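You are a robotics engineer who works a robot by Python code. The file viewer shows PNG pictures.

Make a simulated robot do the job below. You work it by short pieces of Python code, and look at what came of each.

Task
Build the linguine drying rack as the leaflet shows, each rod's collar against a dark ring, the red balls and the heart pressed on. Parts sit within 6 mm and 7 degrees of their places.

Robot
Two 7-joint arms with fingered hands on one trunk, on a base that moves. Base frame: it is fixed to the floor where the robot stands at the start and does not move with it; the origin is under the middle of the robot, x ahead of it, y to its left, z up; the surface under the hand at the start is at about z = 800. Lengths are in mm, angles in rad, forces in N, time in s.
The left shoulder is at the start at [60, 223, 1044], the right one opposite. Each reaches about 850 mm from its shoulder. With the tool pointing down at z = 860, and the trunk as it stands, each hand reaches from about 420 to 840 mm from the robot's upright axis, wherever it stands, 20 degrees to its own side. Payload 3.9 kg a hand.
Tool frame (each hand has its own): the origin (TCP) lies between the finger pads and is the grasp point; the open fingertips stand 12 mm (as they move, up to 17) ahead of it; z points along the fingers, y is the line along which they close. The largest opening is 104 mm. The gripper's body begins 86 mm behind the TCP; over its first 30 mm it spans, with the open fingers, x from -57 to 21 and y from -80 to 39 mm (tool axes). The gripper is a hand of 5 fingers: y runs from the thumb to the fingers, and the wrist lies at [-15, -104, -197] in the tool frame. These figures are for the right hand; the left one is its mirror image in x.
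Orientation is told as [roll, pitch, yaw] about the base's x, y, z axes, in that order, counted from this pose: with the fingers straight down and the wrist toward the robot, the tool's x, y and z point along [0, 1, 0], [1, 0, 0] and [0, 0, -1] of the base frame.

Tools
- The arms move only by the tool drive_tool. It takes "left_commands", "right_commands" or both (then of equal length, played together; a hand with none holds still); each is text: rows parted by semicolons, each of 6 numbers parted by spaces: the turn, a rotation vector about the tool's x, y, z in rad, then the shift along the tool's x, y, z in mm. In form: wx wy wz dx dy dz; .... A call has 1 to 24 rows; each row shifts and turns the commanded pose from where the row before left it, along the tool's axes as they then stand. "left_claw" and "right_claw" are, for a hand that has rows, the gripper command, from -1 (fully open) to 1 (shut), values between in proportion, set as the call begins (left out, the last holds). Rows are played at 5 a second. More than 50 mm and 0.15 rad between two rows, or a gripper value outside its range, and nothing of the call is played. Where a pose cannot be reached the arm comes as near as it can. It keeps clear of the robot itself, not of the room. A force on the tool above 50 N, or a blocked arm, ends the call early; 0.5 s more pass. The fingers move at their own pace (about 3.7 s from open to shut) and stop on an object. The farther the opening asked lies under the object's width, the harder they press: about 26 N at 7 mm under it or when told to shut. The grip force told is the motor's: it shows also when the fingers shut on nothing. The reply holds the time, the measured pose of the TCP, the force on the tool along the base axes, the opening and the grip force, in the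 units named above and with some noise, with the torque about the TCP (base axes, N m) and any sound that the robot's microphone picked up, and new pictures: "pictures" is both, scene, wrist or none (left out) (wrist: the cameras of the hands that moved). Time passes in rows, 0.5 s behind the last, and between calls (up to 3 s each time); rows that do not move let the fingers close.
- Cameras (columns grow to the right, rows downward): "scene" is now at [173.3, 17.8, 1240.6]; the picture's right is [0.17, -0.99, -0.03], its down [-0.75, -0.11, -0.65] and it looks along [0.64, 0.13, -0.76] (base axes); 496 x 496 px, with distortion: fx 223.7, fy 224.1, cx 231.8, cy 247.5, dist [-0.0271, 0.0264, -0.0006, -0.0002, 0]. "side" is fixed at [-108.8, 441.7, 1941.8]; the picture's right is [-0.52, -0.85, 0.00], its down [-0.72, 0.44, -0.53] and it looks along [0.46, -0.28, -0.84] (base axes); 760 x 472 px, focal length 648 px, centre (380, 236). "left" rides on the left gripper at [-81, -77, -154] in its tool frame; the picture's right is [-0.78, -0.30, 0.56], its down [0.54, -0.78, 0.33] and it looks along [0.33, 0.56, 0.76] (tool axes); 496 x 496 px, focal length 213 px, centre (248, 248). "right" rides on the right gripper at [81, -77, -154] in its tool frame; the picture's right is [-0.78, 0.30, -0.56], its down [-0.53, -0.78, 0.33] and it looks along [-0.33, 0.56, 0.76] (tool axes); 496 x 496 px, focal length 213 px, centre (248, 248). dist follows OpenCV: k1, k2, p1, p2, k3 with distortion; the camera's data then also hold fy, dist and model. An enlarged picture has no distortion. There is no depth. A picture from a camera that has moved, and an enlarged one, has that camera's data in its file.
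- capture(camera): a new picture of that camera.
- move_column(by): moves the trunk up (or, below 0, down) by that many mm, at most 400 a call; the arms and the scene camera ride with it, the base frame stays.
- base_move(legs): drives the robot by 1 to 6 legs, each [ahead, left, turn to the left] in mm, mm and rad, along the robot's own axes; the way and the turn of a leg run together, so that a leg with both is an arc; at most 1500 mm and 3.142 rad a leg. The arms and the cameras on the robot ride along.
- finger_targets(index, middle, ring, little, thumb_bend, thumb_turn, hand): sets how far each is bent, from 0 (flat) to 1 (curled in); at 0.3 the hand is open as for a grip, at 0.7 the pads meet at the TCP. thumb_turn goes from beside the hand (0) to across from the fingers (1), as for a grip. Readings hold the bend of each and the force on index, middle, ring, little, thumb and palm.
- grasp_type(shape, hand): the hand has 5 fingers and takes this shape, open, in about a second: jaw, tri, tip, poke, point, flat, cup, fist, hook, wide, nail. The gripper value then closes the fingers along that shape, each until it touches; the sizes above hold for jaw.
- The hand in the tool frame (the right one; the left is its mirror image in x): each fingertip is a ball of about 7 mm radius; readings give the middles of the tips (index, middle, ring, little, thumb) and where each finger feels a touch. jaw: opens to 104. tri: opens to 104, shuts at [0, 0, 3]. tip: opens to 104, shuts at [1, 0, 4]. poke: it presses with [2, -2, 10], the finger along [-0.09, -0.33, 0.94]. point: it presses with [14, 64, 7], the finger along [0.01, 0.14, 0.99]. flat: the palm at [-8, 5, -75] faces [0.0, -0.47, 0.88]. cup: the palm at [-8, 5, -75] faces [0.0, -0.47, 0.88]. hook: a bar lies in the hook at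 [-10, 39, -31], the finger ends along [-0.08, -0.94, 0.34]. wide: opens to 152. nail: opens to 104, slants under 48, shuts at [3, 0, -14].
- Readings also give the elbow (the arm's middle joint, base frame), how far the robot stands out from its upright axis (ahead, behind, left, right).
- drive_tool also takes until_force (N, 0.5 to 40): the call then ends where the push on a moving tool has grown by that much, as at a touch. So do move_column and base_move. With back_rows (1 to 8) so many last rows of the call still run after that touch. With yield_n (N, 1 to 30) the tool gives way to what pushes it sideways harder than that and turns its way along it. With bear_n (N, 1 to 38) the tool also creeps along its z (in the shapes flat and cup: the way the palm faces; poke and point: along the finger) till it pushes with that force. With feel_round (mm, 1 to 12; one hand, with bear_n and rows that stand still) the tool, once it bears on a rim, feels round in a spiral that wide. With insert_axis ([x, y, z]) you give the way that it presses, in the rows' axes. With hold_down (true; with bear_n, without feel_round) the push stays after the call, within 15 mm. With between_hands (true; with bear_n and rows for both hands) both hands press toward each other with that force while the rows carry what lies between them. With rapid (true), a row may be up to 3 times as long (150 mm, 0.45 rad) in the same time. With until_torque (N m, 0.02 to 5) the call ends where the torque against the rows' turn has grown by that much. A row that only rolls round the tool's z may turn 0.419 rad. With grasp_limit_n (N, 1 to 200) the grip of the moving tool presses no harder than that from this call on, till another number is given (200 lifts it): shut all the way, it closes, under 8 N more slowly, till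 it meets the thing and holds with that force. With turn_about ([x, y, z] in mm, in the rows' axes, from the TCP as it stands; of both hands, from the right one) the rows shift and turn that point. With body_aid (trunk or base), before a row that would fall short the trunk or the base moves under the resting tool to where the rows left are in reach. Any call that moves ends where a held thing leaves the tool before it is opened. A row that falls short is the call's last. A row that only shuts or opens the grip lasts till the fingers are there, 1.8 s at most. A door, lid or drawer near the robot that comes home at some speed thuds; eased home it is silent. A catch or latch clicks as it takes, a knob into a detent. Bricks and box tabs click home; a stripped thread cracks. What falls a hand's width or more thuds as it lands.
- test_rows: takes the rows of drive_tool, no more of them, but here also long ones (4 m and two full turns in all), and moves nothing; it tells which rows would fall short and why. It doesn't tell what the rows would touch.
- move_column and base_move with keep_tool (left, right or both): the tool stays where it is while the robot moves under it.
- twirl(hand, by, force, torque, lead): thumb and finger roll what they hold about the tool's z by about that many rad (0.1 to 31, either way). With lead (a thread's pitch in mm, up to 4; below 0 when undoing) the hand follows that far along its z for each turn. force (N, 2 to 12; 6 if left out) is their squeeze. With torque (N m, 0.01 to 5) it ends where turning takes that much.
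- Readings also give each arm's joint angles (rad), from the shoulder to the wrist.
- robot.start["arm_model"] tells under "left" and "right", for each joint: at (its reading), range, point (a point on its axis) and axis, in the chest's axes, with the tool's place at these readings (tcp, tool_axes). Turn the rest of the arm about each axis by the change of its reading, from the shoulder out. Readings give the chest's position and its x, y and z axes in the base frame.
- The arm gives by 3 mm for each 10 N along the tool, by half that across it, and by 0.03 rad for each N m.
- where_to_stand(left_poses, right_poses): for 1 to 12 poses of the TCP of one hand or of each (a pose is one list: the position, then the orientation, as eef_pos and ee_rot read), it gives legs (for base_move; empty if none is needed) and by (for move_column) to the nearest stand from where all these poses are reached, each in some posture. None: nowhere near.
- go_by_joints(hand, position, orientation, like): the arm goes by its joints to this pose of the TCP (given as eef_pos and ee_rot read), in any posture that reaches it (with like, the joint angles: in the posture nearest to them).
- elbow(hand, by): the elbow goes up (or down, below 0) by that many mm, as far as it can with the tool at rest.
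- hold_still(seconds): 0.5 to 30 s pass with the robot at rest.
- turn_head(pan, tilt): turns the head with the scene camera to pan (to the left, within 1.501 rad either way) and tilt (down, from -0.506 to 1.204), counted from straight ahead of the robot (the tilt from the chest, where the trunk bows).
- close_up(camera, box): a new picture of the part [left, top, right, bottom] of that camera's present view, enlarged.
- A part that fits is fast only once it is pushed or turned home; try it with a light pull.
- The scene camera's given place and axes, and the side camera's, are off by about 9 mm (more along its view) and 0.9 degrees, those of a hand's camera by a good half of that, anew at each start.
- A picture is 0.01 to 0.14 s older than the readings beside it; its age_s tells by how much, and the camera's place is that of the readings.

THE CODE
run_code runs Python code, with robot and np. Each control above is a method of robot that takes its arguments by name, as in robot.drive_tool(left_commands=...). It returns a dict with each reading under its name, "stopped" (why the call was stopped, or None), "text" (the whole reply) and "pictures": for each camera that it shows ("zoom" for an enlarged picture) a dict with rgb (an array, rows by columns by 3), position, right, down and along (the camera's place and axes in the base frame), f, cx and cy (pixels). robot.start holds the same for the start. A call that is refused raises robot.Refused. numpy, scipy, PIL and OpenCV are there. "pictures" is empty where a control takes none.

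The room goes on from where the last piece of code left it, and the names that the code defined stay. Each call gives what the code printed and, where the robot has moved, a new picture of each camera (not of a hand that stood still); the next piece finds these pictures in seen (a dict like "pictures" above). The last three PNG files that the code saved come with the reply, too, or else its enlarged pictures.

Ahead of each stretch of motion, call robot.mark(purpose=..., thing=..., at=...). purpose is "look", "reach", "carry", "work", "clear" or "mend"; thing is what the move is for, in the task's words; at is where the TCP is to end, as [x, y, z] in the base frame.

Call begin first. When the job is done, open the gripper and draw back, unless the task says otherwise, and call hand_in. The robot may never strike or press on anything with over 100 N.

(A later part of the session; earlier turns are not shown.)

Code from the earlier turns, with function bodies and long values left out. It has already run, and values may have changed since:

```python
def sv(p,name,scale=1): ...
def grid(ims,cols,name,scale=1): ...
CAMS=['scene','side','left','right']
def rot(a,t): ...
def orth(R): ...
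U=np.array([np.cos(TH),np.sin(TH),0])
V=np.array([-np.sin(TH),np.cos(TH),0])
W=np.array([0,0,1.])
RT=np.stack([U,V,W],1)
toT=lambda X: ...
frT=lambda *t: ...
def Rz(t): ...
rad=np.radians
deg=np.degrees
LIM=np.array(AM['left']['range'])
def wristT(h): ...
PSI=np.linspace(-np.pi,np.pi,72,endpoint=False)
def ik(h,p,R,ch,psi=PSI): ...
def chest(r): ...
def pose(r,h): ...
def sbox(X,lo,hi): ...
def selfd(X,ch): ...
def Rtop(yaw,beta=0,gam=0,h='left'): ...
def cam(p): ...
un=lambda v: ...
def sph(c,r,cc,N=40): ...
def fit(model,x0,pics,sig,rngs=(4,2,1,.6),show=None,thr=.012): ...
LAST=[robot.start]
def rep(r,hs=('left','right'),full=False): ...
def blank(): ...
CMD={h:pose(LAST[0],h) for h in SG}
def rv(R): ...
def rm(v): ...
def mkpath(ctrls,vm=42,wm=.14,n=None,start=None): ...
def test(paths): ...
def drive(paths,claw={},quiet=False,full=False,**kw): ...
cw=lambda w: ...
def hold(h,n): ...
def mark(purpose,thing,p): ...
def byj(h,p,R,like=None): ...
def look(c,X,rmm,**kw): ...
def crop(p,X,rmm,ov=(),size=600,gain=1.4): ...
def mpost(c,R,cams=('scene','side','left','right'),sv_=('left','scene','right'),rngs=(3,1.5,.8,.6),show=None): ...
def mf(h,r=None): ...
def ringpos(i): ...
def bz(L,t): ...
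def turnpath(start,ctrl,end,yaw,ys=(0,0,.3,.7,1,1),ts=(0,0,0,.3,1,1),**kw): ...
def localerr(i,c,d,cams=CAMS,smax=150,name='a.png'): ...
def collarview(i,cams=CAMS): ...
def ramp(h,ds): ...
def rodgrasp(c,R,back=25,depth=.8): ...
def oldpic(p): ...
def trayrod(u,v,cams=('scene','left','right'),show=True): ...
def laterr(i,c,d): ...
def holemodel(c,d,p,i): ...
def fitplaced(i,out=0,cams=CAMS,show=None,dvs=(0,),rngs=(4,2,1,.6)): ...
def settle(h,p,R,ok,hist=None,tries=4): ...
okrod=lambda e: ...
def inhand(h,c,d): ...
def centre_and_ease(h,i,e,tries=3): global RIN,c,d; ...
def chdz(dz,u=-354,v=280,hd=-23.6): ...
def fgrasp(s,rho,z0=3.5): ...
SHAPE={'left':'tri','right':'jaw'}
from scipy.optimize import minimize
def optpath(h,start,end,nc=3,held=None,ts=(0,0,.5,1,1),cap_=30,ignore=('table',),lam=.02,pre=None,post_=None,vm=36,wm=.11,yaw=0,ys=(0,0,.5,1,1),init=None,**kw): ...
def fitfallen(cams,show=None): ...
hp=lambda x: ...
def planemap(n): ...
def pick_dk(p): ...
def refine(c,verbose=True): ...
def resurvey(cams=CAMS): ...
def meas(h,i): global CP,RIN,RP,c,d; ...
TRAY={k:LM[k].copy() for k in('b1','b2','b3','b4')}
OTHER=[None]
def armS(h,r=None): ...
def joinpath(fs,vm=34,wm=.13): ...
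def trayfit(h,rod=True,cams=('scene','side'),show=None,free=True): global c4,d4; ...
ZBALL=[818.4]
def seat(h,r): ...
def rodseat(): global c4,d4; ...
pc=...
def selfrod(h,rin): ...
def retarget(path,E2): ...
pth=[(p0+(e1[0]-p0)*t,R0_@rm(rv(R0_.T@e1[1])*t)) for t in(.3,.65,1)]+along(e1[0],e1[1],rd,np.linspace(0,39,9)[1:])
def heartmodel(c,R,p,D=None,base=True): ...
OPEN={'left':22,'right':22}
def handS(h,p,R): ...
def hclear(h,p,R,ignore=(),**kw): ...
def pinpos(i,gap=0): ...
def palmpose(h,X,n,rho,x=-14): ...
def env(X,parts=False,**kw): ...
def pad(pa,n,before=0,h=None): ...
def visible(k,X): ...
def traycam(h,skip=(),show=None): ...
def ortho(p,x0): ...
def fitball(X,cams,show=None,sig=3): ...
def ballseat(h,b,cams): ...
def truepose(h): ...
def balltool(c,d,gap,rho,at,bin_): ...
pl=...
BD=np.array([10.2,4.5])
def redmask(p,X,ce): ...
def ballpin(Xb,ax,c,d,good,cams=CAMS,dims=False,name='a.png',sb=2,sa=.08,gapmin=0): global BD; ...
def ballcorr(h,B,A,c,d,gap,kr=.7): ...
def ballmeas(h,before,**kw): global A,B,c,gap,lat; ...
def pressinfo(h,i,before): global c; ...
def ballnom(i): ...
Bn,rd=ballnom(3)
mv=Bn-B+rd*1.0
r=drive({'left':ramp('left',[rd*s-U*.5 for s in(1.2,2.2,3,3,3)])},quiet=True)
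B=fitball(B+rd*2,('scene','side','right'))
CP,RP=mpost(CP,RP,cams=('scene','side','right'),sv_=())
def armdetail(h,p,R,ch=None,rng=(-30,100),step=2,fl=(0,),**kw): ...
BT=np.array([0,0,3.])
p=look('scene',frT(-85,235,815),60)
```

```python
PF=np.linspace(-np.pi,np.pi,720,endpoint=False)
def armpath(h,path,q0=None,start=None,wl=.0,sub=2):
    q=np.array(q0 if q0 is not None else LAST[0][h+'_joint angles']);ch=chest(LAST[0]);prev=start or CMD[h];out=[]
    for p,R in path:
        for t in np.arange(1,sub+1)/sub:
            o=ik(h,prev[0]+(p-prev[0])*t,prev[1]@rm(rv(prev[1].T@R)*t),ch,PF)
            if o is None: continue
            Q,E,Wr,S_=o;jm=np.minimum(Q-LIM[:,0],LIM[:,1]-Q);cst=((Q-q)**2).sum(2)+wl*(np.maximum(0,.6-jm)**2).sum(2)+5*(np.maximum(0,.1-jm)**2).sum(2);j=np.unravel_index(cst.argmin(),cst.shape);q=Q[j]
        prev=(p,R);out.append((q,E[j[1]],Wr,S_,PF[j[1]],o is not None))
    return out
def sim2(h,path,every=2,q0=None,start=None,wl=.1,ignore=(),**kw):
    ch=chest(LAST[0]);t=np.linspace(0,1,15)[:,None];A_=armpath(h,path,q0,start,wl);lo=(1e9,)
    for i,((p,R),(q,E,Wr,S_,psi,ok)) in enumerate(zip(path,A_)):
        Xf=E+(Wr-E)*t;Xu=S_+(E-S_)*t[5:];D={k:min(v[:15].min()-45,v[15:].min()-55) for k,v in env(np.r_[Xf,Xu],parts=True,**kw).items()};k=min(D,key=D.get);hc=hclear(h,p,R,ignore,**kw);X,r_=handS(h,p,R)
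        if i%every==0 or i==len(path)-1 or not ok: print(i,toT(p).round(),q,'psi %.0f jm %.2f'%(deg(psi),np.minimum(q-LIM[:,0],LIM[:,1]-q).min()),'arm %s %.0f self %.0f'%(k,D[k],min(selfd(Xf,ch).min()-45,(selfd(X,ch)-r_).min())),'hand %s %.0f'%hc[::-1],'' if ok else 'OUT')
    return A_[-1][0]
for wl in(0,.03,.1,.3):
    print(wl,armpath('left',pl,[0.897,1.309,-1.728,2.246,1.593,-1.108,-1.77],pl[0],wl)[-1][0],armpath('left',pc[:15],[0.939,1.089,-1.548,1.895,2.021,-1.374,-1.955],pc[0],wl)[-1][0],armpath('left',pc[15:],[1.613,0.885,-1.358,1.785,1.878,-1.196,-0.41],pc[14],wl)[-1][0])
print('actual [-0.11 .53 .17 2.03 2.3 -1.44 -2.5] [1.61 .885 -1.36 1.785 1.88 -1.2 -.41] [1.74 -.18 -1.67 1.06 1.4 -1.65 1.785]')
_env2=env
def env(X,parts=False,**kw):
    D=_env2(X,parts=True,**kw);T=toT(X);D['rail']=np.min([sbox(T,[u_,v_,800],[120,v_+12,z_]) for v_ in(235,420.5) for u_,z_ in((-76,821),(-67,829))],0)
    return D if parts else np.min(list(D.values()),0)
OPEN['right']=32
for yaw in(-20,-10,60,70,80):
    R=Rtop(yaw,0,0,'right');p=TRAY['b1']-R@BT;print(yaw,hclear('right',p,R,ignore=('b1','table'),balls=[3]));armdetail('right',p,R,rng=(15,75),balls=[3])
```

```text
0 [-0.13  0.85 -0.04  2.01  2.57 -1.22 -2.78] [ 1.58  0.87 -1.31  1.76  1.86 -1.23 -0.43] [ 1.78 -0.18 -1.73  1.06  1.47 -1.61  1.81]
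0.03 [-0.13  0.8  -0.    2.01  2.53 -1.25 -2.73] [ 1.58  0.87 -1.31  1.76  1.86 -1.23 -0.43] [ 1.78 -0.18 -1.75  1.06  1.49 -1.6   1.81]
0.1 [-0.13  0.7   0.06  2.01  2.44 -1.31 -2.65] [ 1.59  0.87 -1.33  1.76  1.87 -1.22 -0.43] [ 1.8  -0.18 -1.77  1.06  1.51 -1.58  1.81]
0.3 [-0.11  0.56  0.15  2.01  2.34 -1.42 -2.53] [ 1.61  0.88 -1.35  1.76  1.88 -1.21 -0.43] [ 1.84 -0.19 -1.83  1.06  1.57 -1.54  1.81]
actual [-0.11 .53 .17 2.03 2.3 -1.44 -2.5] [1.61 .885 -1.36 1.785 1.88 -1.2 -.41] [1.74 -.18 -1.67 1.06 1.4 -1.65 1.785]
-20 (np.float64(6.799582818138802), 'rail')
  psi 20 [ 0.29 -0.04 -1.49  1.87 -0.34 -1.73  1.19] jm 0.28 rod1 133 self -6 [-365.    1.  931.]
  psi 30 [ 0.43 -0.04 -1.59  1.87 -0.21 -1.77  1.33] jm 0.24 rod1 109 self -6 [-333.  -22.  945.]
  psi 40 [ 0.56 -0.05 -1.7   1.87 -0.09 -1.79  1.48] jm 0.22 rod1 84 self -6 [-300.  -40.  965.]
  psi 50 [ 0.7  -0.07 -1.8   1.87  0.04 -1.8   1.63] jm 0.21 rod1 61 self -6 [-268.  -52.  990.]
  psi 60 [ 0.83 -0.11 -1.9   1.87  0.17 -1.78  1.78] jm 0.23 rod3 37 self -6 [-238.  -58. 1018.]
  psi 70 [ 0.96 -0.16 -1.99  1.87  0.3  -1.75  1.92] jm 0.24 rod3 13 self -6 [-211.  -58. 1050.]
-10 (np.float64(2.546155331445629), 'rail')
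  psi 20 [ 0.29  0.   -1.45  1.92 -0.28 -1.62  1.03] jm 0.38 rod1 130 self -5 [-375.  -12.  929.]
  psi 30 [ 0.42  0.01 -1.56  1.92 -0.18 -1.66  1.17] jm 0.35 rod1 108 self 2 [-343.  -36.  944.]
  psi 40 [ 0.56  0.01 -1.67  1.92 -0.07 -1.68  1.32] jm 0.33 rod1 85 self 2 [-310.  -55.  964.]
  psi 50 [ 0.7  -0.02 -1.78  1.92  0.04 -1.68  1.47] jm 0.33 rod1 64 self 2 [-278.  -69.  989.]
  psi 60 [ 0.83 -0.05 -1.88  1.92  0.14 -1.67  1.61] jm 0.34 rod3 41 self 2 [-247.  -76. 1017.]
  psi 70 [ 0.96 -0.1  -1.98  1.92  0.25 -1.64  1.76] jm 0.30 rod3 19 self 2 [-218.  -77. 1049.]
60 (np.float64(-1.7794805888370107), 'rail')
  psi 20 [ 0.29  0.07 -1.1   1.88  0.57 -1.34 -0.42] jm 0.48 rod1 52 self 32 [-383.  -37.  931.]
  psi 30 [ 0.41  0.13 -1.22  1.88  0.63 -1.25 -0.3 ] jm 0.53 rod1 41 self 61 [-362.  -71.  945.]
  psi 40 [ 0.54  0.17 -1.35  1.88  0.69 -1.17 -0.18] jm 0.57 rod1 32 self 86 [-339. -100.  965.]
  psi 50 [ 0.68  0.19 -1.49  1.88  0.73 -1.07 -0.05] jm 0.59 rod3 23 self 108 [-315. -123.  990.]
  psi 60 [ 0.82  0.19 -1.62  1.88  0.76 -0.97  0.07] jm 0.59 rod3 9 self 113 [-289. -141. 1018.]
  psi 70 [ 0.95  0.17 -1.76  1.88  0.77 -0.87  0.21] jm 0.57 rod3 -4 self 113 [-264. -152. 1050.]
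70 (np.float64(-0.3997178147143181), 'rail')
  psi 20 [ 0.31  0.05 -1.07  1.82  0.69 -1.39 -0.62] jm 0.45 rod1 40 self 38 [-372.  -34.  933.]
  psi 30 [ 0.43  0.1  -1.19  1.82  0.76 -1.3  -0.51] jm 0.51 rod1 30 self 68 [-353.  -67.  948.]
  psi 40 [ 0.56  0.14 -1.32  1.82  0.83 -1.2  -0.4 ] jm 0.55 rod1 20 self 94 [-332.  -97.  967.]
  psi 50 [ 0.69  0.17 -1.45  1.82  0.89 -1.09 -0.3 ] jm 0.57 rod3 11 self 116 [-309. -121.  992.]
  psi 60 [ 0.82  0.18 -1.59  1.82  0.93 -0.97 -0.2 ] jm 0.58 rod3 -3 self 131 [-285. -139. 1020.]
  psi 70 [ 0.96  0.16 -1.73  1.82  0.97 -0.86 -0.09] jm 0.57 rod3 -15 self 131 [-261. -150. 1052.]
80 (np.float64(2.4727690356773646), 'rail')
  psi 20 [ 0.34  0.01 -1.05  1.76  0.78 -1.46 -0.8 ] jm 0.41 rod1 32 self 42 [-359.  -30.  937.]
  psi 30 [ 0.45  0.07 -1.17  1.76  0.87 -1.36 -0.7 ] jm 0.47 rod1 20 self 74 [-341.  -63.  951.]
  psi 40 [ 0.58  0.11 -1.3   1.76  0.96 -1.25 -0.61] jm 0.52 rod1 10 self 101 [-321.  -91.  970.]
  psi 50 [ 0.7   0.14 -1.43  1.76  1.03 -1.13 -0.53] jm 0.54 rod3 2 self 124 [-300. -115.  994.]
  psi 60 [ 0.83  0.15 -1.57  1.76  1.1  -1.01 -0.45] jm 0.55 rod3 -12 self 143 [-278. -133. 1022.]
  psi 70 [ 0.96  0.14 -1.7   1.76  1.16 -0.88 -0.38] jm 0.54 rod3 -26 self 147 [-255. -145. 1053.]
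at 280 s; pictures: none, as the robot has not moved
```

```python
c2,d2=fitplaced(1,0,cams=('scene','side','right'),dvs=(0,1.5));tail2=c2-d2*132.5;print(toT(tail2))
p0,RL=CMD['left'];IT=np.array([-8.6,24.5+2.5,12.]);LB=(tail2-d2*3-RL@IT,RL);OPEN.update(left=34,right=96);SHAPE['right']='jaw'
pl=turnpath(CMD['left'],[p0+V*34,p0+V*40-W*20,LB[0]+V*22],LB,0,vm=14)
sim2('left',pl,every=1,wl=.3,balls=[3],ignore=())
def optarm(h,start,end,psis,init,pre=None,post_=None,ts=(0,0,.5,1,1),cap_=35,lam=.02,ignore=('table',),vm=36,wm=.13,yaw=0,ys=(0,1),**kw):
    ch=chest(LAST[0]);R0_=start[1];res_=rv((Rz(rad(yaw))@R0_).T@end[1]);tt=np.linspace(0,1,22);Rs=[Rz(rad(yaw)*bz(ys,t))@R0_@rm(res_*bz(ts,t)) for t in tt]
    Xs=np.array([handS(h,np.zeros(3),R)[0] for R in Rs]);rr=np.r_[handS(h,np.zeros(3),Rs[0])[1],np.full(9,45)];t9=np.linspace(0,1,9)[:,None]
    A_=[start[0]]+([start[0]+pre] if pre is not None else []);B_=([end[0]+post_] if post_ is not None else [])+[end[0]];x0=np.array(init)
    Bm=np.array([bz(list(np.eye(len(A_)+len(x0)+len(B_))),t) for t in tt])
    def cost(x):
        P=Bm@np.array(A_+list(x.reshape(-1,3))+B_);F=[];ex=0
        for p,R,t in zip(P,Rs,tt):
            o=ik(h,p,R,ch,np.array([rad(bz(psis,t))]))
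            if o is None: F.append(np.tile(p,(9,1)));ex+=500;continue
            F.append(o[1][0]+(o[2]-o[1][0])*t9);ex+=(max(0,o[0][0,0,3]-2.35)*150)**2/22
        X=np.concatenate([P[:,None]+Xs,np.array(F)],1);D=env(X,parts=True,**kw);D['self']=selfd(X,ch)
        return ex+sum((np.maximum(cap_-(v-rr).min(1),0)**2).sum() for k,v in D.items() if k not in ignore)/22+lam*(np.diff(P,axis=0)**2).sum()*.73
    x=minimize(cost,x0.ravel(),method='L-BFGS-B',options=dict(eps=.05,maxiter=40)).x.reshape(-1,3);print('ctrl',toT(x).round().tolist())
    return turnpath(start,A_[1:]+list(x)+B_[:-1],end,yaw,ys=ys,ts=ts,vm=vm,wm=wm)
p0,RR=CMD['right'];M1=(p0-V*25+W*70-U*35,RR)
pr1=turnpath(CMD['right'],[p0-V*18+W*15,p0-V*28+W*55-U*5],M1,0,vm=14);q=sim2('right',pr1,wl=.3,balls=[3])
SHAPE['right']='tri';OPEN['right']=50;R=Rtop(80,0,0,'right');G=(TRAY['b1']-R@BT,R);Gp=(G[0]+W*26,R)
OTHER[0]=handS('left',*LB)
pr=optarm('right',M1,Gp,(28,28),[frT(-220,-120,1130),frT(-230,120,1000)],post_=W*70-U*10,balls=[3],ignore=('table','b1','rail'),ts=(0,.2,.6,1,1))
print(len(pr));q=sim2('right',pr,q0=q,start=M1,wl=.3,balls=[3],ignore=('b1',));SHAPE['right']='jaw'
```

```text
rod 2 out 0.1 centre [-0.01 -0.49] tip off [-3.   -0.66] (371, 0.24)
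[   1.58  148.68 1008.3 ]
0 [   1.  158. 1068.] [-0.05  0.5   0.13  1.98  2.28 -1.45 -2.51] psi 34 jm 0.50 arm press 45 self 184 hand ball4 5 
1 [   1.  170. 1064.] [-0.08  0.51  0.16  1.98  2.3  -1.47 -2.52] psi 35 jm 0.48 arm press 46 self 180 hand ball4 8 
2 [   4.  180. 1056.] [-0.1   0.5   0.19  1.95  2.3  -1.52 -2.54] psi 35 jm 0.46 arm press 49 self 180 hand ball4 11 
3 [   9.  184. 1044.] [-0.1   0.49  0.19  1.91  2.3  -1.55 -2.57] psi 35 jm 0.44 arm press 50 self 184 hand ball4 13 
4 [  14.  184. 1033.] [-0.09  0.49  0.18  1.87  2.29 -1.57 -2.6 ] psi 35 jm 0.40 arm press 49 self 189 hand ball4 16 
5 [  21.  181. 1021.] [-0.07  0.48  0.17  1.82  2.28 -1.59 -2.63] psi 35 jm 0.38 arm press 49 self 190 hand ball4 21 
6 [  27.  174. 1012.] [-0.05  0.46  0.15  1.77  2.26 -1.6  -2.65] psi 34 jm 0.35 arm press 50 self 186 hand rod2 13 
7 [  30.  168. 1008.] [-0.03  0.45  0.13  1.75  2.24 -1.61 -2.66] psi 33 jm 0.35 arm press 51 self 182 hand rod2 6 
8 [  30.  164. 1007.] [-0.02  0.45  0.13  1.75  2.23 -1.6  -2.66] psi 32 jm 0.35 arm press 52 self 180 hand rod2 2 
0 [  37.  -94. 1093.] [ 0.38  0.37 -0.25  1.77  1.56 -0.8   0.65] psi 27 jm 0.75 arm rod4 114 self 166 hand rod4 3 
2 [  33. -107. 1117.] [ 0.42  0.41 -0.24  1.78  1.58 -0.81  0.71] psi 29 jm 0.73 arm rod4 127 self 182 hand rod4 18 
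4 [  22. -114. 1141.] [ 0.44  0.46 -0.23  1.83  1.58 -0.82  0.78] psi 31 jm 0.68 arm rod4 145 self 197 hand rod4 31 
6 [   6. -114. 1156.] [ 0.43  0.51 -0.21  1.89  1.59 -0.82  0.85] psi 33 jm 0.62 arm rod4 164 self 209 hand rod4 41 
7 [   2. -114. 1158.] [ 0.43  0.51 -0.2   1.91  1.58 -0.82  0.86] psi 33 jm 0.61 arm rod4 168 self 209 hand rod4 42 
ctrl [[-46.0, -88.0, 1133.0], [-327.0, 258.0, 1095.0]]
21
0 [  -5. -109. 1155.] [ 0.42  0.51 -0.2   1.91  1.63 -0.86  0.77] psi 33 jm 0.61 arm rod4 170 self 209 hand rod4 32 
2 [ -45.  -68. 1141.] [ 0.36  0.53 -0.18  1.98  1.74 -0.96  0.53] psi 34 jm 0.53 arm rod4 178 self 208 hand rod4 38 
4 [ -87.  -17. 1125.] [ 0.3   0.56 -0.21  2.1   1.77 -1.02  0.36] psi 36 jm 0.41 arm rod4 183 self 201 hand post 31 
6 [-122.   36. 1106.] [ 0.28  0.57 -0.29  2.22  1.74 -1.07  0.23] psi 38 jm 0.29 arm rod3 156 self 172 hand rod3 41 
8 [-149.   85. 1082.] [ 0.3   0.55 -0.41  2.31  1.64 -1.14  0.14] psi 38 jm 0.20 arm rod3 126 self 123 hand rod3 38 
10 [-166.  129. 1055.] [ 0.36  0.5  -0.58  2.36  1.5  -1.2   0.07] psi 37 jm 0.15 arm rod3 97 self 86 hand rod3 51 
12 [-173.  166. 1022.] [ 0.43  0.41 -0.77  2.35  1.33 -1.28 -0.01] psi 36 jm 0.16 arm rod3 72 self 59 hand rod3 60 
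14 [-167.  196.  984.] [ 0.5   0.31 -0.96  2.28  1.19 -1.34 -0.11] psi 36 jm 0.23 arm rod3 47 self 45 hand rod3 57 
16 [-147.  215.  936.] [ 0.57  0.21 -1.13  2.13  1.07 -1.37 -0.27] psi 38 jm 0.38 arm rod3 22 self 45 hand other 52 
18 [-114.  222.  877.] [ 0.63  0.13 -1.26  1.92  1.   -1.33 -0.47] psi 41 jm 0.53 arm rod3 2 self 62 hand other 44 
20 [-102.  221.  847.] [ 0.63  0.11 -1.3   1.82  0.98 -1.28 -0.55] psi 42 jm 0.51 arm rod3 3 self 70 hand rail 19
at 280 s; pictures: 3786_zoom.png, 3788_zoom.png, 3790_zoom.png
```

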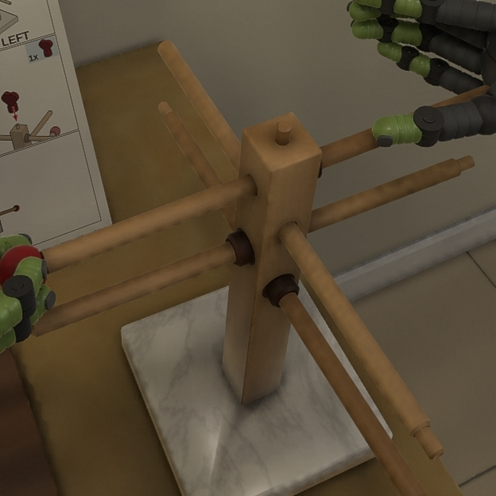

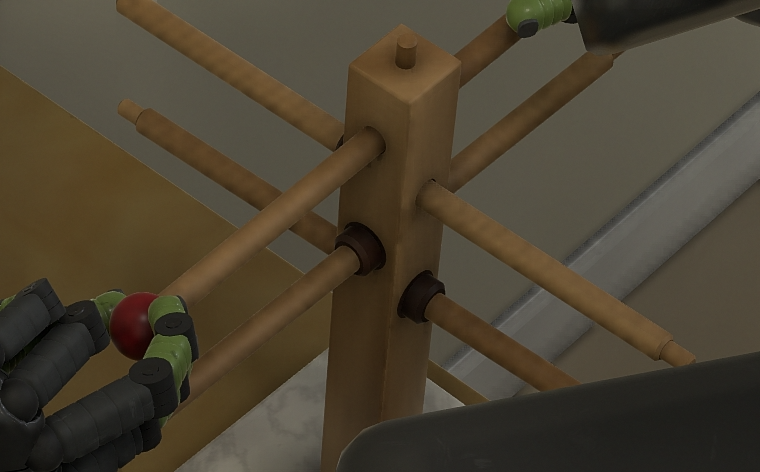

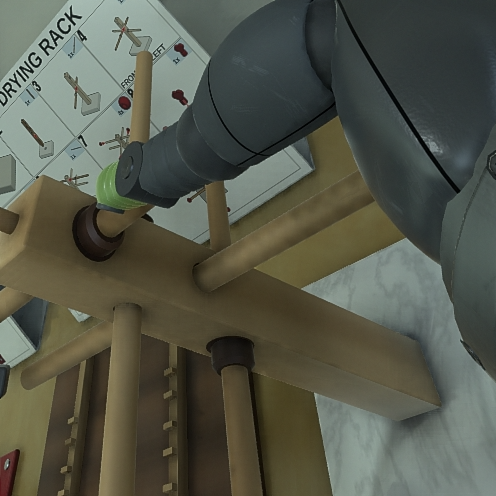

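```python
mark('clear','red ball',CMD['left'][0]+V*30)
r=drive({'left':hold('left',4),'right':pr1[:4]},claw={'left':cw(36)},quiet=True) if False else None
n=4+len(pl);mark('reach','second rod',LB[0])
r=drive({'left':pad(pl,n,4,'left'),'right':pad(pr1,n)},claw={'left':cw(35)},full=True)
r=robot.grasp_type(shape='tri',hand='right');SHAPE['right']='tri';rep(r,['right'],True);print(toT(r['right_elbow']))
resurvey();B4=fitball(ballnom(3)[0]-W*3,('scene','side','right'),sig=5);print((B4-ballnom(3)[0])@RT)
c2,d2=fitplaced(1,0,cams=('scene','side','right'),dvs=(0,1.5));tail2=c2-d2*132.5;print(toT(tail2))
armdetail('right',*CMD['right'],rng=(0,35),step=1)
grid([crop(look(k,tail2+W*25,55),tail2+W*25,52,gain=1.8) for k in('scene','side','left')],3,'a.png')
```

```text
left err T [-2.09  0.02 -0.17] deg [0.18 0.16 0.01]
right err T [-1.31 -2.26 -0.73] deg [-0.04  0.02 -0.3 ]
t 282.9 stopped: None []
left T [  27.84  163.72 1007.1 ] rot [ 1.56 -0.35 -2.87] F [-0.48  0.54  0.  ] M [ 0.    0.04 -0.04] w 36.0 g 0.1 
   q [-0.035, 0.485, 0.093, 1.765, 2.264, -1.557, -2.677] ff [0.0, 0.1, 0.1, 0.1, 0.1, 0.0]
   tips [[-8.8, 24.4, 4.4], [9.7, 24.7, 3.6], [24.5, -7.4, -55.6], [37.0, -8.9, -62.1], [0.2, -26.3, 3.2]] []
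right T [   0.86 -116.23 1157.6 ] rot [ 1.57  0.   -0.23] F [0.03 0.51 0.7 ] M [-0.01 -0.04  0.02] w 95.6 g 0.1 
   q [0.412, 0.494, -0.171, 1.913, 1.569, -0.853, 0.855] ff [0.1, 0.0, 0.1, 0.1, 0.0, 0.0]
   tips [[5.6, 53.9, 4.2], [-11.3, 57.9, 3.5], [-28.1, 57.3, -0.3], [-42.4, 55.3, -18.4], [-1.0, -56.1, 1.5]] []
t 283.8 stopped: None []
right T [   0.86 -116.23 1157.6 ] rot [ 1.57  0.   -0.23] F [-0.22  1.1   0.1 ] M [-0.   -0.01  0.05] w 97.1 g 0.0 
   q [0.41, 0.492, -0.171, 1.915, 1.569, -0.853, 0.855] ff [0.0, 0.1, 0.1, 0.0, 0.1, 0.1]
   tips [[9.1, 57.8, 2.9], [-8.7, 58.6, 4.3], [-25.6, -8.1, -49.5], [-37.0, -9.5, -56.0], [0.1, -59.6, 1.3]] []
[-434.11 -177.39  986.3 ]
ball [  -0.34  147.78 1067.05] (164, 0.15)
[ 1.04  0.02 -1.08]
rod 2 out 0.7 centre [-0.22 -0.27] tip off [-3.54  0.12] (374, 0.25)
[   1.92  149.36 1007.74]
  psi 0 [ 0.42  0.07  0.16  1.91  1.31 -1.3   0.79] jm 0.47 rod3 149 self 99 [-353.  -80.  951.]
  psi 5 [ 0.41  0.14  0.1   1.91  1.35 -1.23  0.81] jm 0.54 rod3 161 self 114 [-368.  -95.  952.]
  psi 10 [ 0.4   0.21  0.05  1.91  1.39 -1.15  0.82] jm 0.61 rod4 168 self 130 [-382. -111.  955.]
  psi 15 [ 0.4   0.27 -0.    1.91  1.43 -1.08  0.84] jm 0.61 rod4 168 self 148 [-395. -127.  960.]
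  psi 20 [ 0.4   0.34 -0.06  1.91  1.47 -1.01  0.85] jm 0.61 rod4 168 self 165 [-408. -143.  966.]
  psi 25 [ 0.41  0.41 -0.11  1.91  1.52 -0.94  0.85] jm 0.61 rod4 168 self 183 [-420. -159.  974.]
  psi 30 [ 0.42  0.48 -0.17  1.91  1.56 -0.86  0.86] jm 0.61 rod4 168 self 201 [-431. -174.  983.]
  psi 35 [ 0.44  0.55 -0.24  1.91  1.61 -0.79  0.85] jm 0.61 rod4 168 self 217 [-441. -189.  994.]
at 289 s; pictures: scene, right, left, side, a.png
```

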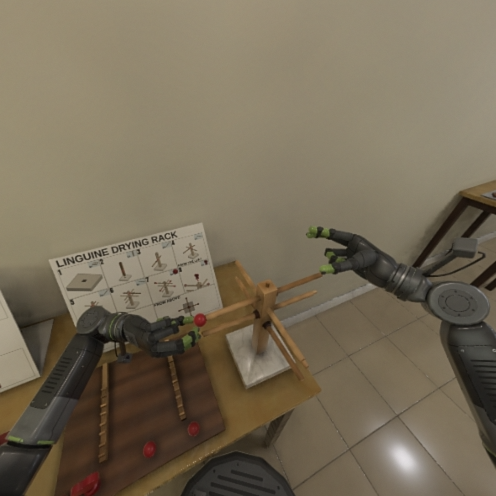

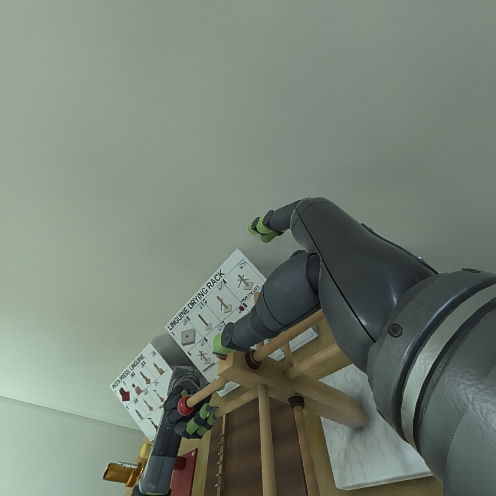

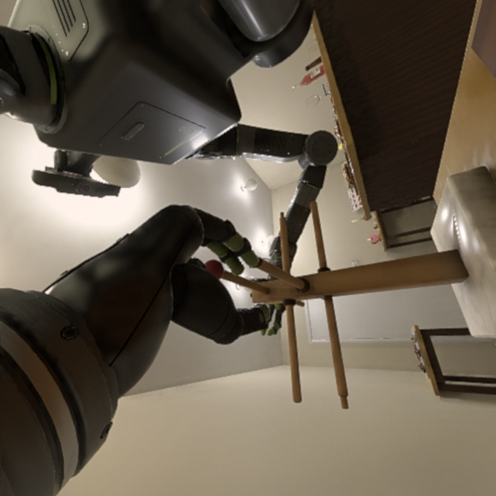

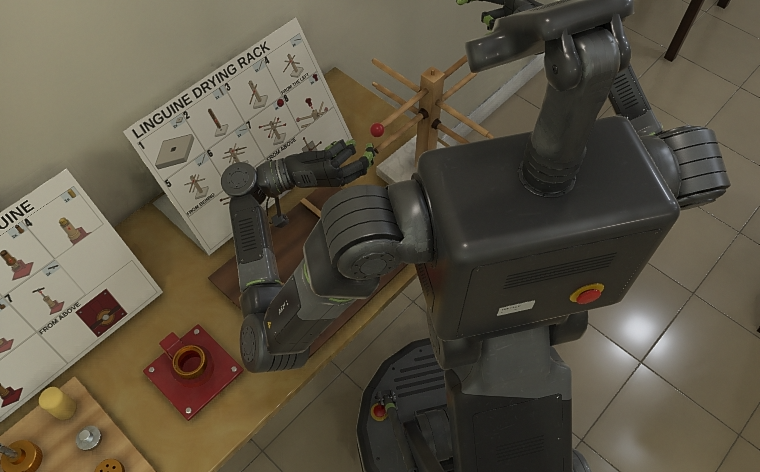

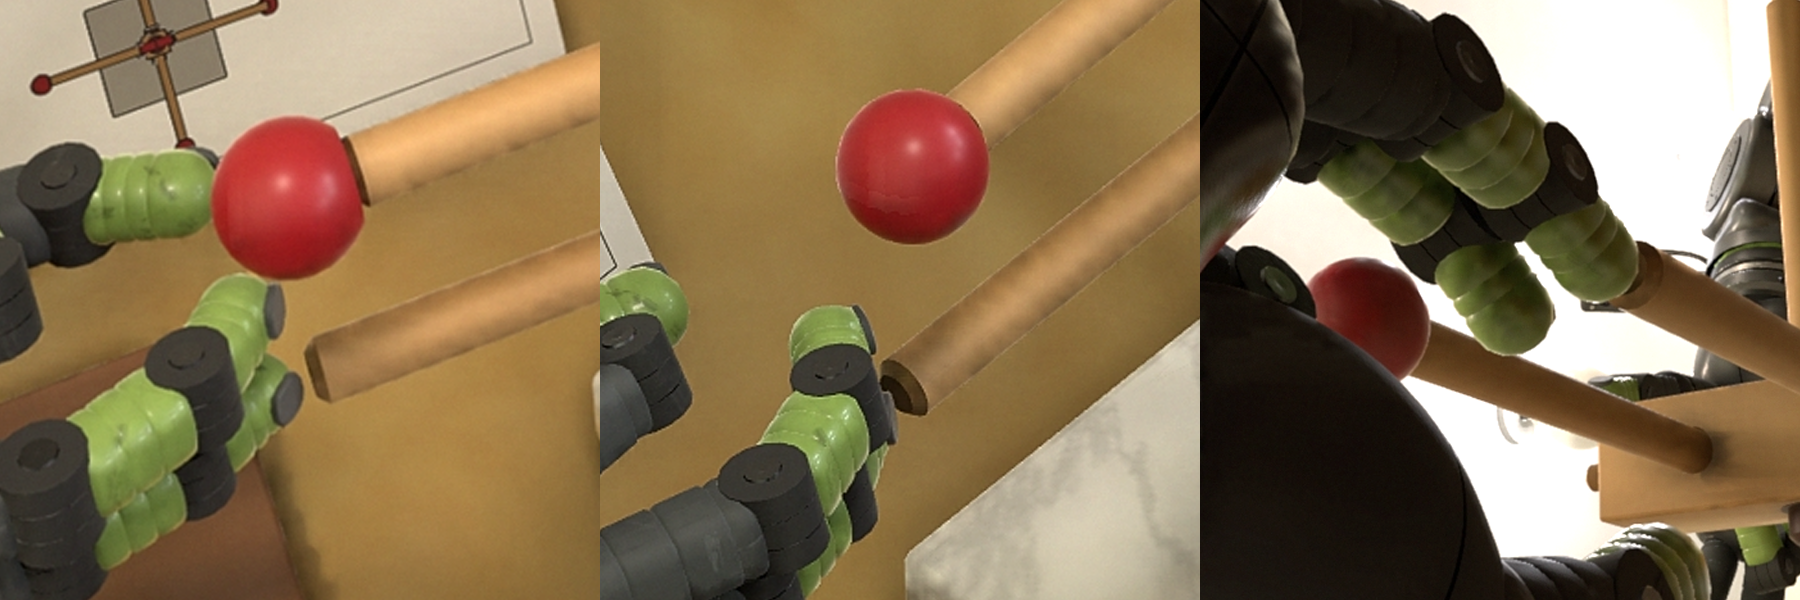

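```python
mark('reach','red ball',G[0])
r=robot.elbow(hand='right',by=-25);rep(r,['right']);print(toT(r['right_elbow']))
OPEN['right']=60;OTHER[0]=armS('left');q=sim2('right',pr,wl=.3,balls=[3],ignore=('b1',),every=3)
test({'right':pr});blank()
```

```text
t 290.7 stopped: None []
right T [   1.19 -116.52 1157.6 ] rot [ 1.57  0.   -0.23] F [-0.05 -0.19  0.1 ] M [ 0.    0.04 -0.04] w 96.4 g 0.1 
   q [0.394, 0.302, -0.014, 1.913, 1.449, -1.059, 0.84] ff [0.1, 0.0, 0.1, 0.0, 0.1, 0.0]
[-395.25 -131.64  956.6 ]
0 [  -5. -109. 1155.] [ 0.4   0.3  -0.02  1.91  1.49 -1.08  0.77] psi 17 jm 0.61 arm rod4 170 self 155 hand rod4 32 
3 [ -67.  -43. 1134.] [ 0.31  0.34 -0.04  2.04  1.63 -1.21  0.48] psi 20 jm 0.47 arm rod4 181 self 156 hand post 34 
6 [-122.   36. 1106.] [ 0.23  0.36 -0.14  2.22  1.63 -1.3   0.27] psi 23 jm 0.29 arm rod3 154 self 149 hand rod3 41 
9 [-159.  108. 1069.] [ 0.24  0.35 -0.35  2.34  1.5  -1.38  0.1 ] psi 25 jm 0.17 arm rod3 111 self 103 hand rod3 44 
12 [-173.  166. 1022.] [ 0.32  0.29 -0.65  2.35  1.29 -1.45 -0.05] psi 26 jm 0.16 arm rod3 70 self 60 hand rod3 60 
15 [-159.  207.  961.] [ 0.45  0.2  -0.97  2.22  1.09 -1.47 -0.23] psi 29 jm 0.30 arm rod3 34 self 43 hand rod3 55 
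18 [-114.  222.  877.] [ 0.56  0.1  -1.19  1.91  0.96 -1.4  -0.51] psi 36 jm 0.50 arm rod3 9 self 62 hand other 43 
20 [-102.  221.  847.] [ 0.57  0.09 -1.24  1.82  0.95 -1.34 -0.58] psi 38 jm 0.49 arm rod3 9 self 71 hand rail 20 
every row is in reach
right fingertips at the last pose, as now bent (base frame): [[433.0, 137.0, 843.0], [450.0, 140.0, 842.0], [472.0, 77.0, 901.0], [484.0, 76.0, 907.0], [452.0, 23.0, 845.0]]
at 291 s; pictures: scene, side, z.png
```

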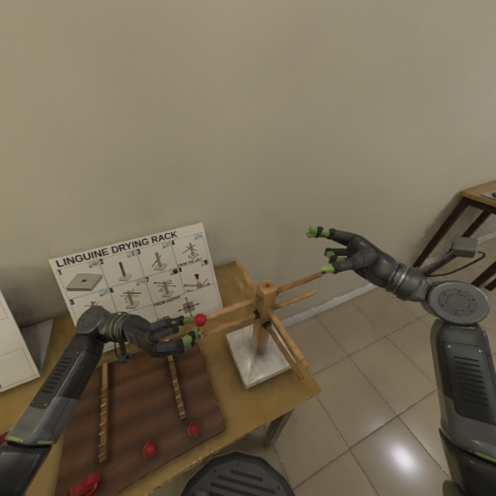

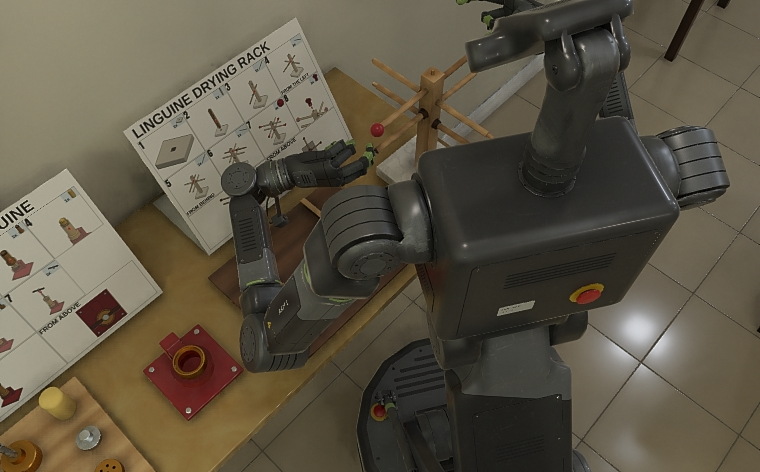

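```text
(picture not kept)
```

```python
def fk(h,q,ch=None):
    m=robot.start['arm_model'][h];ch=ch or chest(LAST[0]);J=m['joints'] if 'joints' in m else m;R=np.eye(3);t=np.zeros(3);pts=[]
    for j,qq in zip(J,q):
        P=np.array(j['point'],float);pts.append(ch[0]+ch[1]@(R@P+t));Rj=rot(np.array(j['axis'],float),qq-j['at']);t=t+R@(P-Rj@P);R=R@Rj
    return ch[0]+ch[1]@(R@np.array(m['tcp'])+t),ch[1]@R@np.array(m['tool_axes']).T,pts
def simj(h,q1,q0=None,ignore=(),**kw):
    q0=np.array(LAST[0][h+'_joint angles'] if q0 is None else q0);ch=chest(LAST[0]);t=np.linspace(0,1,15)[:,None]
    for s in np.linspace(0,1,7):
        p,R,P=fk(h,q0+(q1-q0)*s);S_,E,Wr=P[1],P[3],p+R@wristT(h);Xf=E+(Wr-E)*t;D={k:v.min()-45 for k,v in env(Xf,parts=True,**kw).items()};k=min(D,key=D.get)
        print('%.2f'%s,toT(p).round(),'arm %s %.0f self %.0f'%(k,D[k],selfd(Xf,ch).min()-45),'hand %s %.0f'%hclear(h,p,R,ignore,**kw)[::-1])
def qat(h,p,R,psi,f=0): return ik(h,p,R,chest(LAST[0]),np.array([rad(psi)]))[0][f,0]
print(toT(fk('right',LAST[0]['right_joint angles'])[0]))
pth=joinpath([[CMD['right']],pr[:15]],vm=36,wm=.13)
r=drive({'right':pth,'left':ramp('left',[U*2.5-V*2]*len(pth))},claw={'right':cw(33)})
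OPEN['right']=33;q1=qat('right',*Gp,22);simj('right',q1,balls=[3],ignore=('b1',))
```

```text
Traceback (most recent call last):
  File "code168", line 12, in <module>
    print(toT(fk('right',LAST[0]['right_joint angles'])[0]))
              ~~^^^^^^^^^^^^^^^^^^^^^^^^^^^^^^^^^^^^^^^
  File "code168", line 4, in fk
    P=np.array(j['point'],float);pts.append(ch[0]+ch[1]@(R@P+t));Rj=rot(np.array(j['axis'],float),qq-j['at']);t=t+R@(P-Rj@P);R=R@Rj
               ~^^^^^^^^^
TypeError: string indices must be integers, not 'str'
at 291 s; pictures: none, as the robot has not moved
```

```python
print(robot.start['arm_model']['right'])
```

```text
{'at': [1.97571, 0.40282, -1.15262, 1.45054, -1.98688, 1.75074, -2.21343], 'range': [[-1.15192, 2.96706], [-0.40143, 2.56563], [-2.56563, 2.56563], [0.03491, 2.51327], [-2.86234, 2.86234], [-2.00713, 2.00713], [-3.00197, 3.00197]], 'point': [[38.0, -154.9, 0.2], [38.1, -224.4, 0.1], [121.1, -262.9, 35.8], [318.2, -336.1, 129.5], [360.6, -269.8, 189.2], [415.8, -107.9, 303.5], [456.2, -107.9, 266.1]], 'axis': [[0.0002, -1.0, -0.0012], [0.3955, 0.0012, -0.9184], [0.845, -0.3924, 0.3634], [-0.5076, -0.3747, 0.7758], [0.2683, 0.7869, 0.5556], [-0.5436, 0.5999, -0.587], [0.7344, 0.0014, -0.6787]], 'slides': [False, False, False, False, False, False, False], 'tcp': [553.6, -92.6, 128.0], 'tool_axes': [[-0.0005, 1.0, 0.0015], [0.984, 0.0002, 0.1781], [0.1781, 0.0015, -0.984]]}
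at 291 s; pictures: none, as the robot has not moved
```

```python
def fk(h,q,ch=None):
    m=robot.start['arm_model'][h];ch=ch or chest(LAST[0]);R=np.eye(3);t=np.zeros(3);pts=[]
    for j,qq in enumerate(q):
        P=np.array(m['point'][j],float);pts.append(ch[0]+ch[1]@(R@P+t));Rj=rot(un(np.array(m['axis'][j],float)),qq-m['at'][j]);t=t+R@(P-Rj@P);R=R@Rj
    return ch[0]+ch[1]@(R@np.array(m['tcp'])+t),ch[1]@R@np.array(m['tool_axes']).T,pts
f_=fk('right',LAST[0]['right_joint angles']);print(toT(f_[0]),deg(rv(orth(f_[1])@CMD['right'][1].T)))
assert np.linalg.norm(f_[0]-CMD['right'][0])<10
pth=joinpath([[CMD['right']],pr[:15]],vm=36,wm=.13)
r=drive({'right':pth,'left':ramp('left',[U*2.5-V*2]*len(pth))},claw={'right':cw(33)})
OPEN['right']=33;q1=qat('right',*Gp,22);simj('right',q1,balls=[3],ignore=('b1',))
```

```text
[  -1.3  -116.16 1158.48] [ 0.01 -0.15 -0.15]
right err T [ 0.94 -1.34 -1.54] deg [-0.11  0.26 -0.17]
left err T [-1.09 -0.37  0.33] deg [0.08 0.04 0.05]
t 297.1 stopped: None []
right T [-166.09  194.31  982.  ] rot [ 0.28 -0.26  1.3 ] F [-0.21  0.37 -1.  ] M [-0.01 -0.05  0.02] w 31.9 g 0.1 
   q [0.368, 0.222, -0.836, 2.285, 1.136, -1.501, -0.183] ff [0.1, 0.0, 0.0, 0.0, 0.1, 0.0]
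left T [  31.34  161.32 1007.6 ] rot [ 1.56 -0.35 -2.87] F [-0.28 -0.65  0.3 ] M [-0.01 -0.02  0.02] w 36.0 g 0.1 
   q [-0.021, 0.482, 0.086, 1.751, 2.26, -1.559, -2.677] ff [0.1, 0.0, 0.1, 0.0, 0.0, 0.0]
0.00 [-169.  194.  981.] arm rod3 46 self 81 hand rod3 56
0.17 [-153.  199.  960.] arm rod3 29 self 77 hand rod3 43
0.33 [-139.  204.  938.] arm rod3 17 self 73 hand rod3 36
0.50 [-127.  208.  915.] arm rod3 10 self 69 hand rod3 35
0.67 [-117.  213.  893.] arm rod3 11 self 64 hand other 36
0.83 [-108.  218.  870.] arm rod3 19 self 58 hand rail 40
1.00 [-101.  222.  848.] arm rod3 30 self 53 hand rail 19
at 297 s; pictures: scene, right, left, side
```

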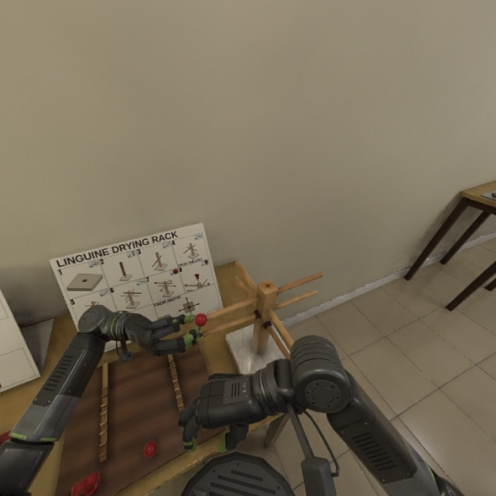

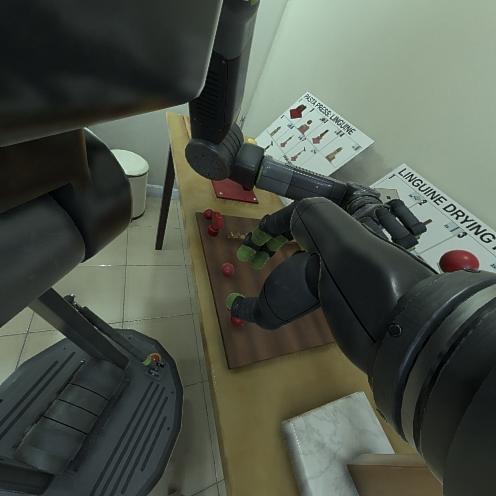

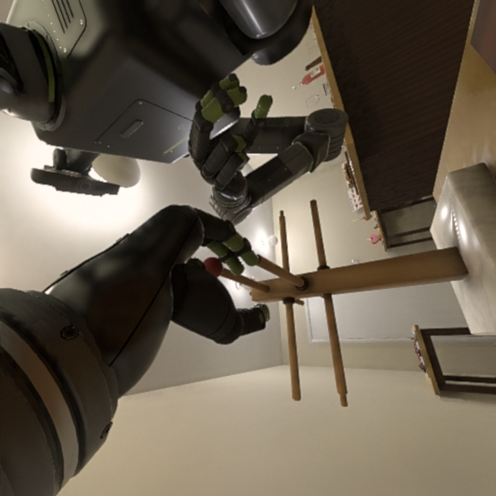

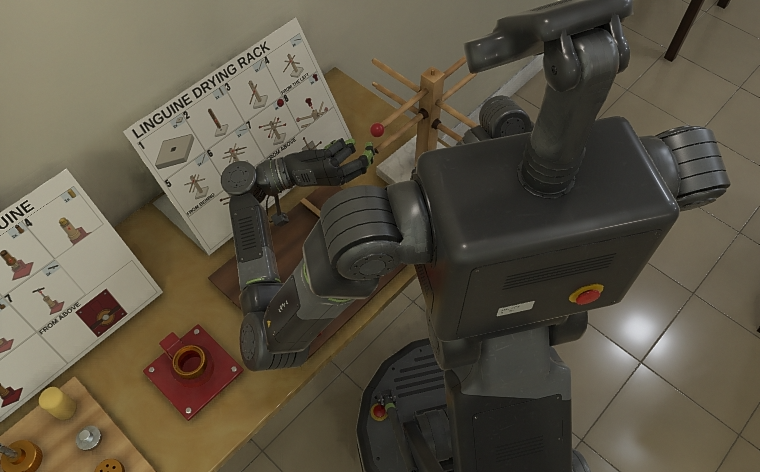

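```python
M2=(frT(-150,226,868),Gp[1])
for psi in(14,18):
    q1=qat('right',*M2,psi);print(q1);simj('right',q1,balls=[3],ignore=('b1',))
    p2=turnpath(M2,[frT(-125,223,866),Gp[0]+W*8],Gp,0,vm=16)+[(G[0]+W*12,G[1]),G]
    sim2('right',p2,q0=q1,start=M2,wl=.3,balls=[3],ignore=('b1','table'))
```

```text
[ 0.24  0.02 -1.01  2.02  0.72 -1.64 -0.7 ]
0.00 [-169.  194.  981.] arm rod3 46 self 81 hand rod3 56
0.17 [-162.  199.  961.] arm rod3 36 self 71 hand rod3 48
0.33 [-157.  204.  941.] arm rod3 31 self 62 hand rod3 43
0.50 [-153.  209.  922.] arm rod3 31 self 51 hand rod3 44
0.67 [-151.  215.  903.] arm rod3 36 self 40 hand rod3 50
0.83 [-149.  220.  885.] arm rod3 45 self 28 hand rod3 60
1.00 [-149.  226.  869.] arm rod3 57 self 16 hand table 50
0 [-144.  225.  867.] [ 0.29  0.04 -1.04  2.    0.75 -1.61 -0.67] psi 18 jm 0.40 arm rod3 51 self 30 hand rail 63 
2 [-120.  223.  861.] [ 0.39  0.04 -1.08  1.91  0.82 -1.53 -0.66] psi 24 jm 0.44 arm rod3 33 self 55 hand rail 41 
4 [-104.  221.  850.] [ 0.45  0.05 -1.11  1.83  0.87 -1.46 -0.67] psi 27 jm 0.45 arm rod3 23 self 70 hand rail 22 
6 [-102.  221.  833.] [ 0.46  0.06 -1.15  1.79  0.88 -1.39 -0.68] psi 29 jm 0.47 arm rod1 22 self 71 hand rail 9 
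7 [-102.  221.  821.] [ 0.46  0.07 -1.17  1.77  0.88 -1.36 -0.7 ] psi 31 jm 0.48 arm rod1 19 self 71 hand rail 2 
[ 0.29  0.05 -1.05  2.02  0.75 -1.6  -0.66]
0.00 [-169.  194.  981.] arm rod3 46 self 81 hand rod3 56
0.17 [-162.  199.  962.] arm rod3 37 self 73 hand rod3 48
0.33 [-158.  204.  942.] arm rod3 31 self 65 hand rod3 44
0.50 [-154.  210.  923.] arm rod3 30 self 57 hand rod3 45
0.67 [-151.  215.  904.] arm rod3 34 self 48 hand rod3 51
0.83 [-150.  221.  886.] arm rod3 42 self 39 hand rod3 60
1.00 [-149.  226.  869.] arm rod3 53 self 30 hand table 50
0 [-144.  225.  867.] [ 0.33  0.06 -1.08  2.    0.78 -1.57 -0.63] psi 21 jm 0.44 arm rod3 47 self 34 hand rail 63 
2 [-120.  223.  861.] [ 0.42  0.06 -1.11  1.91  0.85 -1.5  -0.63] psi 26 jm 0.46 arm rod3 30 self 55 hand rail 41 
4 [-104.  221.  850.] [ 0.47  0.05 -1.13  1.83  0.88 -1.44 -0.65] psi 29 jm 0.46 arm rod3 21 self 70 hand rail 22 
6 [-102.  221.  833.] [ 0.48  0.07 -1.17  1.79  0.89 -1.38 -0.67] psi 31 jm 0.47 arm rod1 20 self 71 hand rail 9 
7 [-102.  221.  821.] [ 0.47  0.08 -1.18  1.77  0.89 -1.34 -0.69] psi 32 jm 0.48 arm rod1 18 self 71 hand rail 2
at 297 s; pictures: none, as the robot has not moved
```

```python
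r=byj('right',*M2,like=qat('right',*M2,16))
assert not r['stopped']
p2=turnpath(M2,[frT(-125,223,866),Gp[0]+W*8],Gp,0,vm=16)
A_=armpath('right',p2+[G],wl=.3);print('psi',deg(A_[-1][4]));assert deg(A_[-1][4])<35
r=drive({'right':p2},full=True);print(toT(r['right_elbow']))
traycam('right');tr=truepose('right');print('ball in hand',(TRAY['b1']-tr[0])@tr[1],'true-cmd',(tr[0]-CMD['right'][0])@RT);blank()
```

```text
t 298.4 stopped: None []
right T [-150.03  225.4   867.8 ] rot [-0.    0.    1.66] F [-0.78  0.94 -0.2 ] M [0.01 0.03 0.01] w 32.1 g 0.0 
   q [0.284, 0.058, -1.059, 2.032, 0.747, -1.604, -0.654] ff [0.1, 0.0, 0.0, 0.0, 0.0, 0.1]
err [-0.03 -0.6  -0.2 ] [-0.27 -0.19  0.12]
psi 30.50000000000001
right err T [ 0.4  -1.03 -0.28] deg [-0.18 -0.03 -0.05]
t 300.0 stopped: None []
right T [-101.9   220.28  846.8 ] rot [-0.    0.    1.66] F [-0.26  0.59 -0.4 ] M [ 0.01  0.01 -0.01] w 32.1 g 0.1 
   q [0.354, 0.005, -1.028, 1.831, 0.792, -1.531, -0.75] ff [0.0, 0.1, 0.0, 0.0, 0.0, 0.0]
   tips [[7.7, 23.0, 3.8], [-8.5, 22.0, 3.4], [-25.1, -7.4, -55.2], [-35.6, -8.2, -61.7], [-0.5, -24.2, 3.1]] []
[-349.84  -30.58  938.  ]
['b1', 'b2', 'b4', 'heart'] dk [ 2.85  1.16 -1.38] [ 2.61 -0.62  0.49] (217, 0.09)
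ball in hand [ 1.86  0.83 29.22] true-cmd [ 1.75 -1.15  0.21]
at 300 s; pictures: scene, right, side, z.png
```

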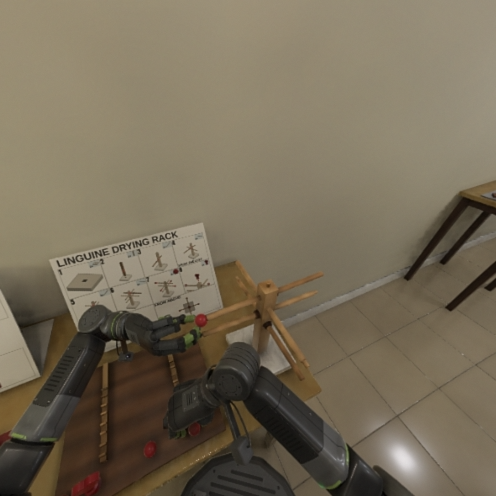

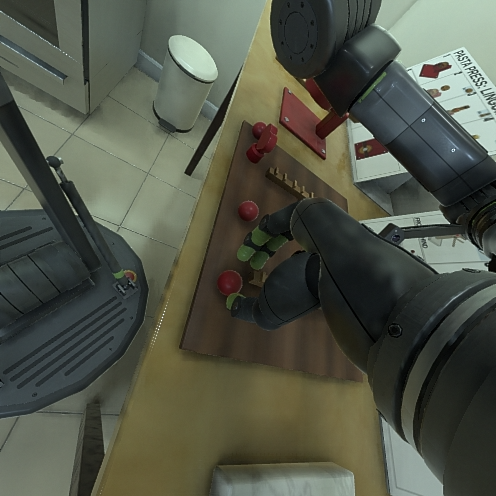

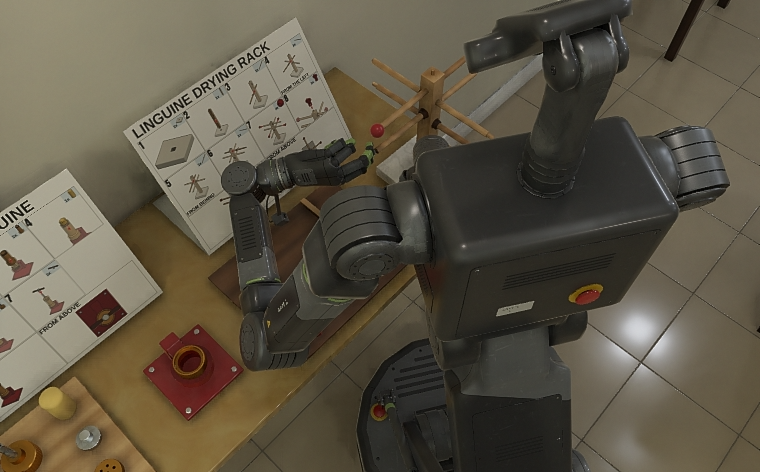

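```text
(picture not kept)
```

```python
def ballseat(h,b):
    traycam(h,skip=(b,));X=fit(lambda x,p:sph(x,12.95,cam(p)[0],60),TRAY[b]*[1,1,0]+W*ZBALL[0],[look(h,TRAY[b],22)],[3,3,.05],rngs=(4,2,1,.6));print('moved',(X-TRAY[b])@RT,fit.q)
    t=truepose(h);a=(X-t[0])@t[1];print('in hand',a,'true',toT(t[0]),'read',toT(pose(LAST[0],h)[0]),'cmd',toT(CMD[h][0]),'F',mf(h));return a,X
def takeball(h,b,G):
    res0=truepose(h)[0]-CMD[h][0];tgt=G[0]-res0*.7-W*.2;R=G[1]
    r=drive(mkpath({h:[(tgt+W*13,R),(tgt,R)]},n=4),quiet=True)
    for k in range(3):
        traycam(h);t=truepose(h);a=(TRAY[b]-t[0])@t[1];print('in hand',a,'F',mf(h),r[h+'_finger forces'],'read',toT(pose(r,h)[0]))
        if a[2]<3.9 and abs(a[0])<1.8 and abs(a[1])<2.3:
            r=drive({h:hold(h,2)},claw={h:1},grasp_limit_n=8,full=True);print(seat(h,r));return ballseat(h,b)
        if k<2: r=drive({h:ramp(h,[R@((a-BT)*.75)])},quiet=True)
a,Xb=takeball('right','b1',G)
grid([crop(look(k,Xb,35),Xb,32,gain=2.) for k in('right','scene')],3,'a.png')
```

```text
['b1', 'b2', 'b4', 'heart'] dk [ 2.29  1.8  -1.01] [ 3.17 -0.38  0.18] (218, 0.07)
in hand [-0.18  0.04  2.53] F [ 0.59  0.26 -0.2 ] [0.0, 0.1, 0.0, 0.0, 0.0, 0.0] read [-103.36  221.81  820.1 ]
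right err T [ 0.17 -0.31 -0.53] deg [-0.18 -0.03 -0.05]
t 302.9 stopped: None []
right T [-103.36  221.81  820.2 ] rot [-0.    0.    1.66] F [ 0.75 -0.31  0.2 ] M [-0.02 -0.03  0.03] w 17.6 g 5.1 
   q [0.328, 0.024, -1.045, 1.782, 0.778, -1.464, -0.796] ff [2.9, 4.1, 0.1, 0.1, 4.6, 0.1]
   tips [[7.5, 14.2, 4.4], [-8.7, 16.1, 4.6], [-24.7, -6.5, -62.0], [-37.1, -7.2, -68.3], [1.3, -18.0, 3.5]] [('right_touch', [[4.3, 11.1, 3.9], [-6.5, 11.3, 4.3], None, None, [-1.4, -12.2, 1.7]])]
([-0.5, -0.3, -1.8], [3.9, 4.3, 1.7])
['b2', 'b4', 'heart'] dk [ 2.15  1.66 -2.31] [ 1.2  -0.25  0.7 ] (170, 0.07)
moved [1.37 0.12 0.01] (57, 0.14)
in hand [-2.03  1.52  3.49] true [-103.19  220.29  821.57] read [-103.36  221.81  820.2 ] cmd [-103.52  222.12  820.73] F [ 0.22 -0.27  0.23]
at 303 s; pictures: scene, right, side, a.png
```

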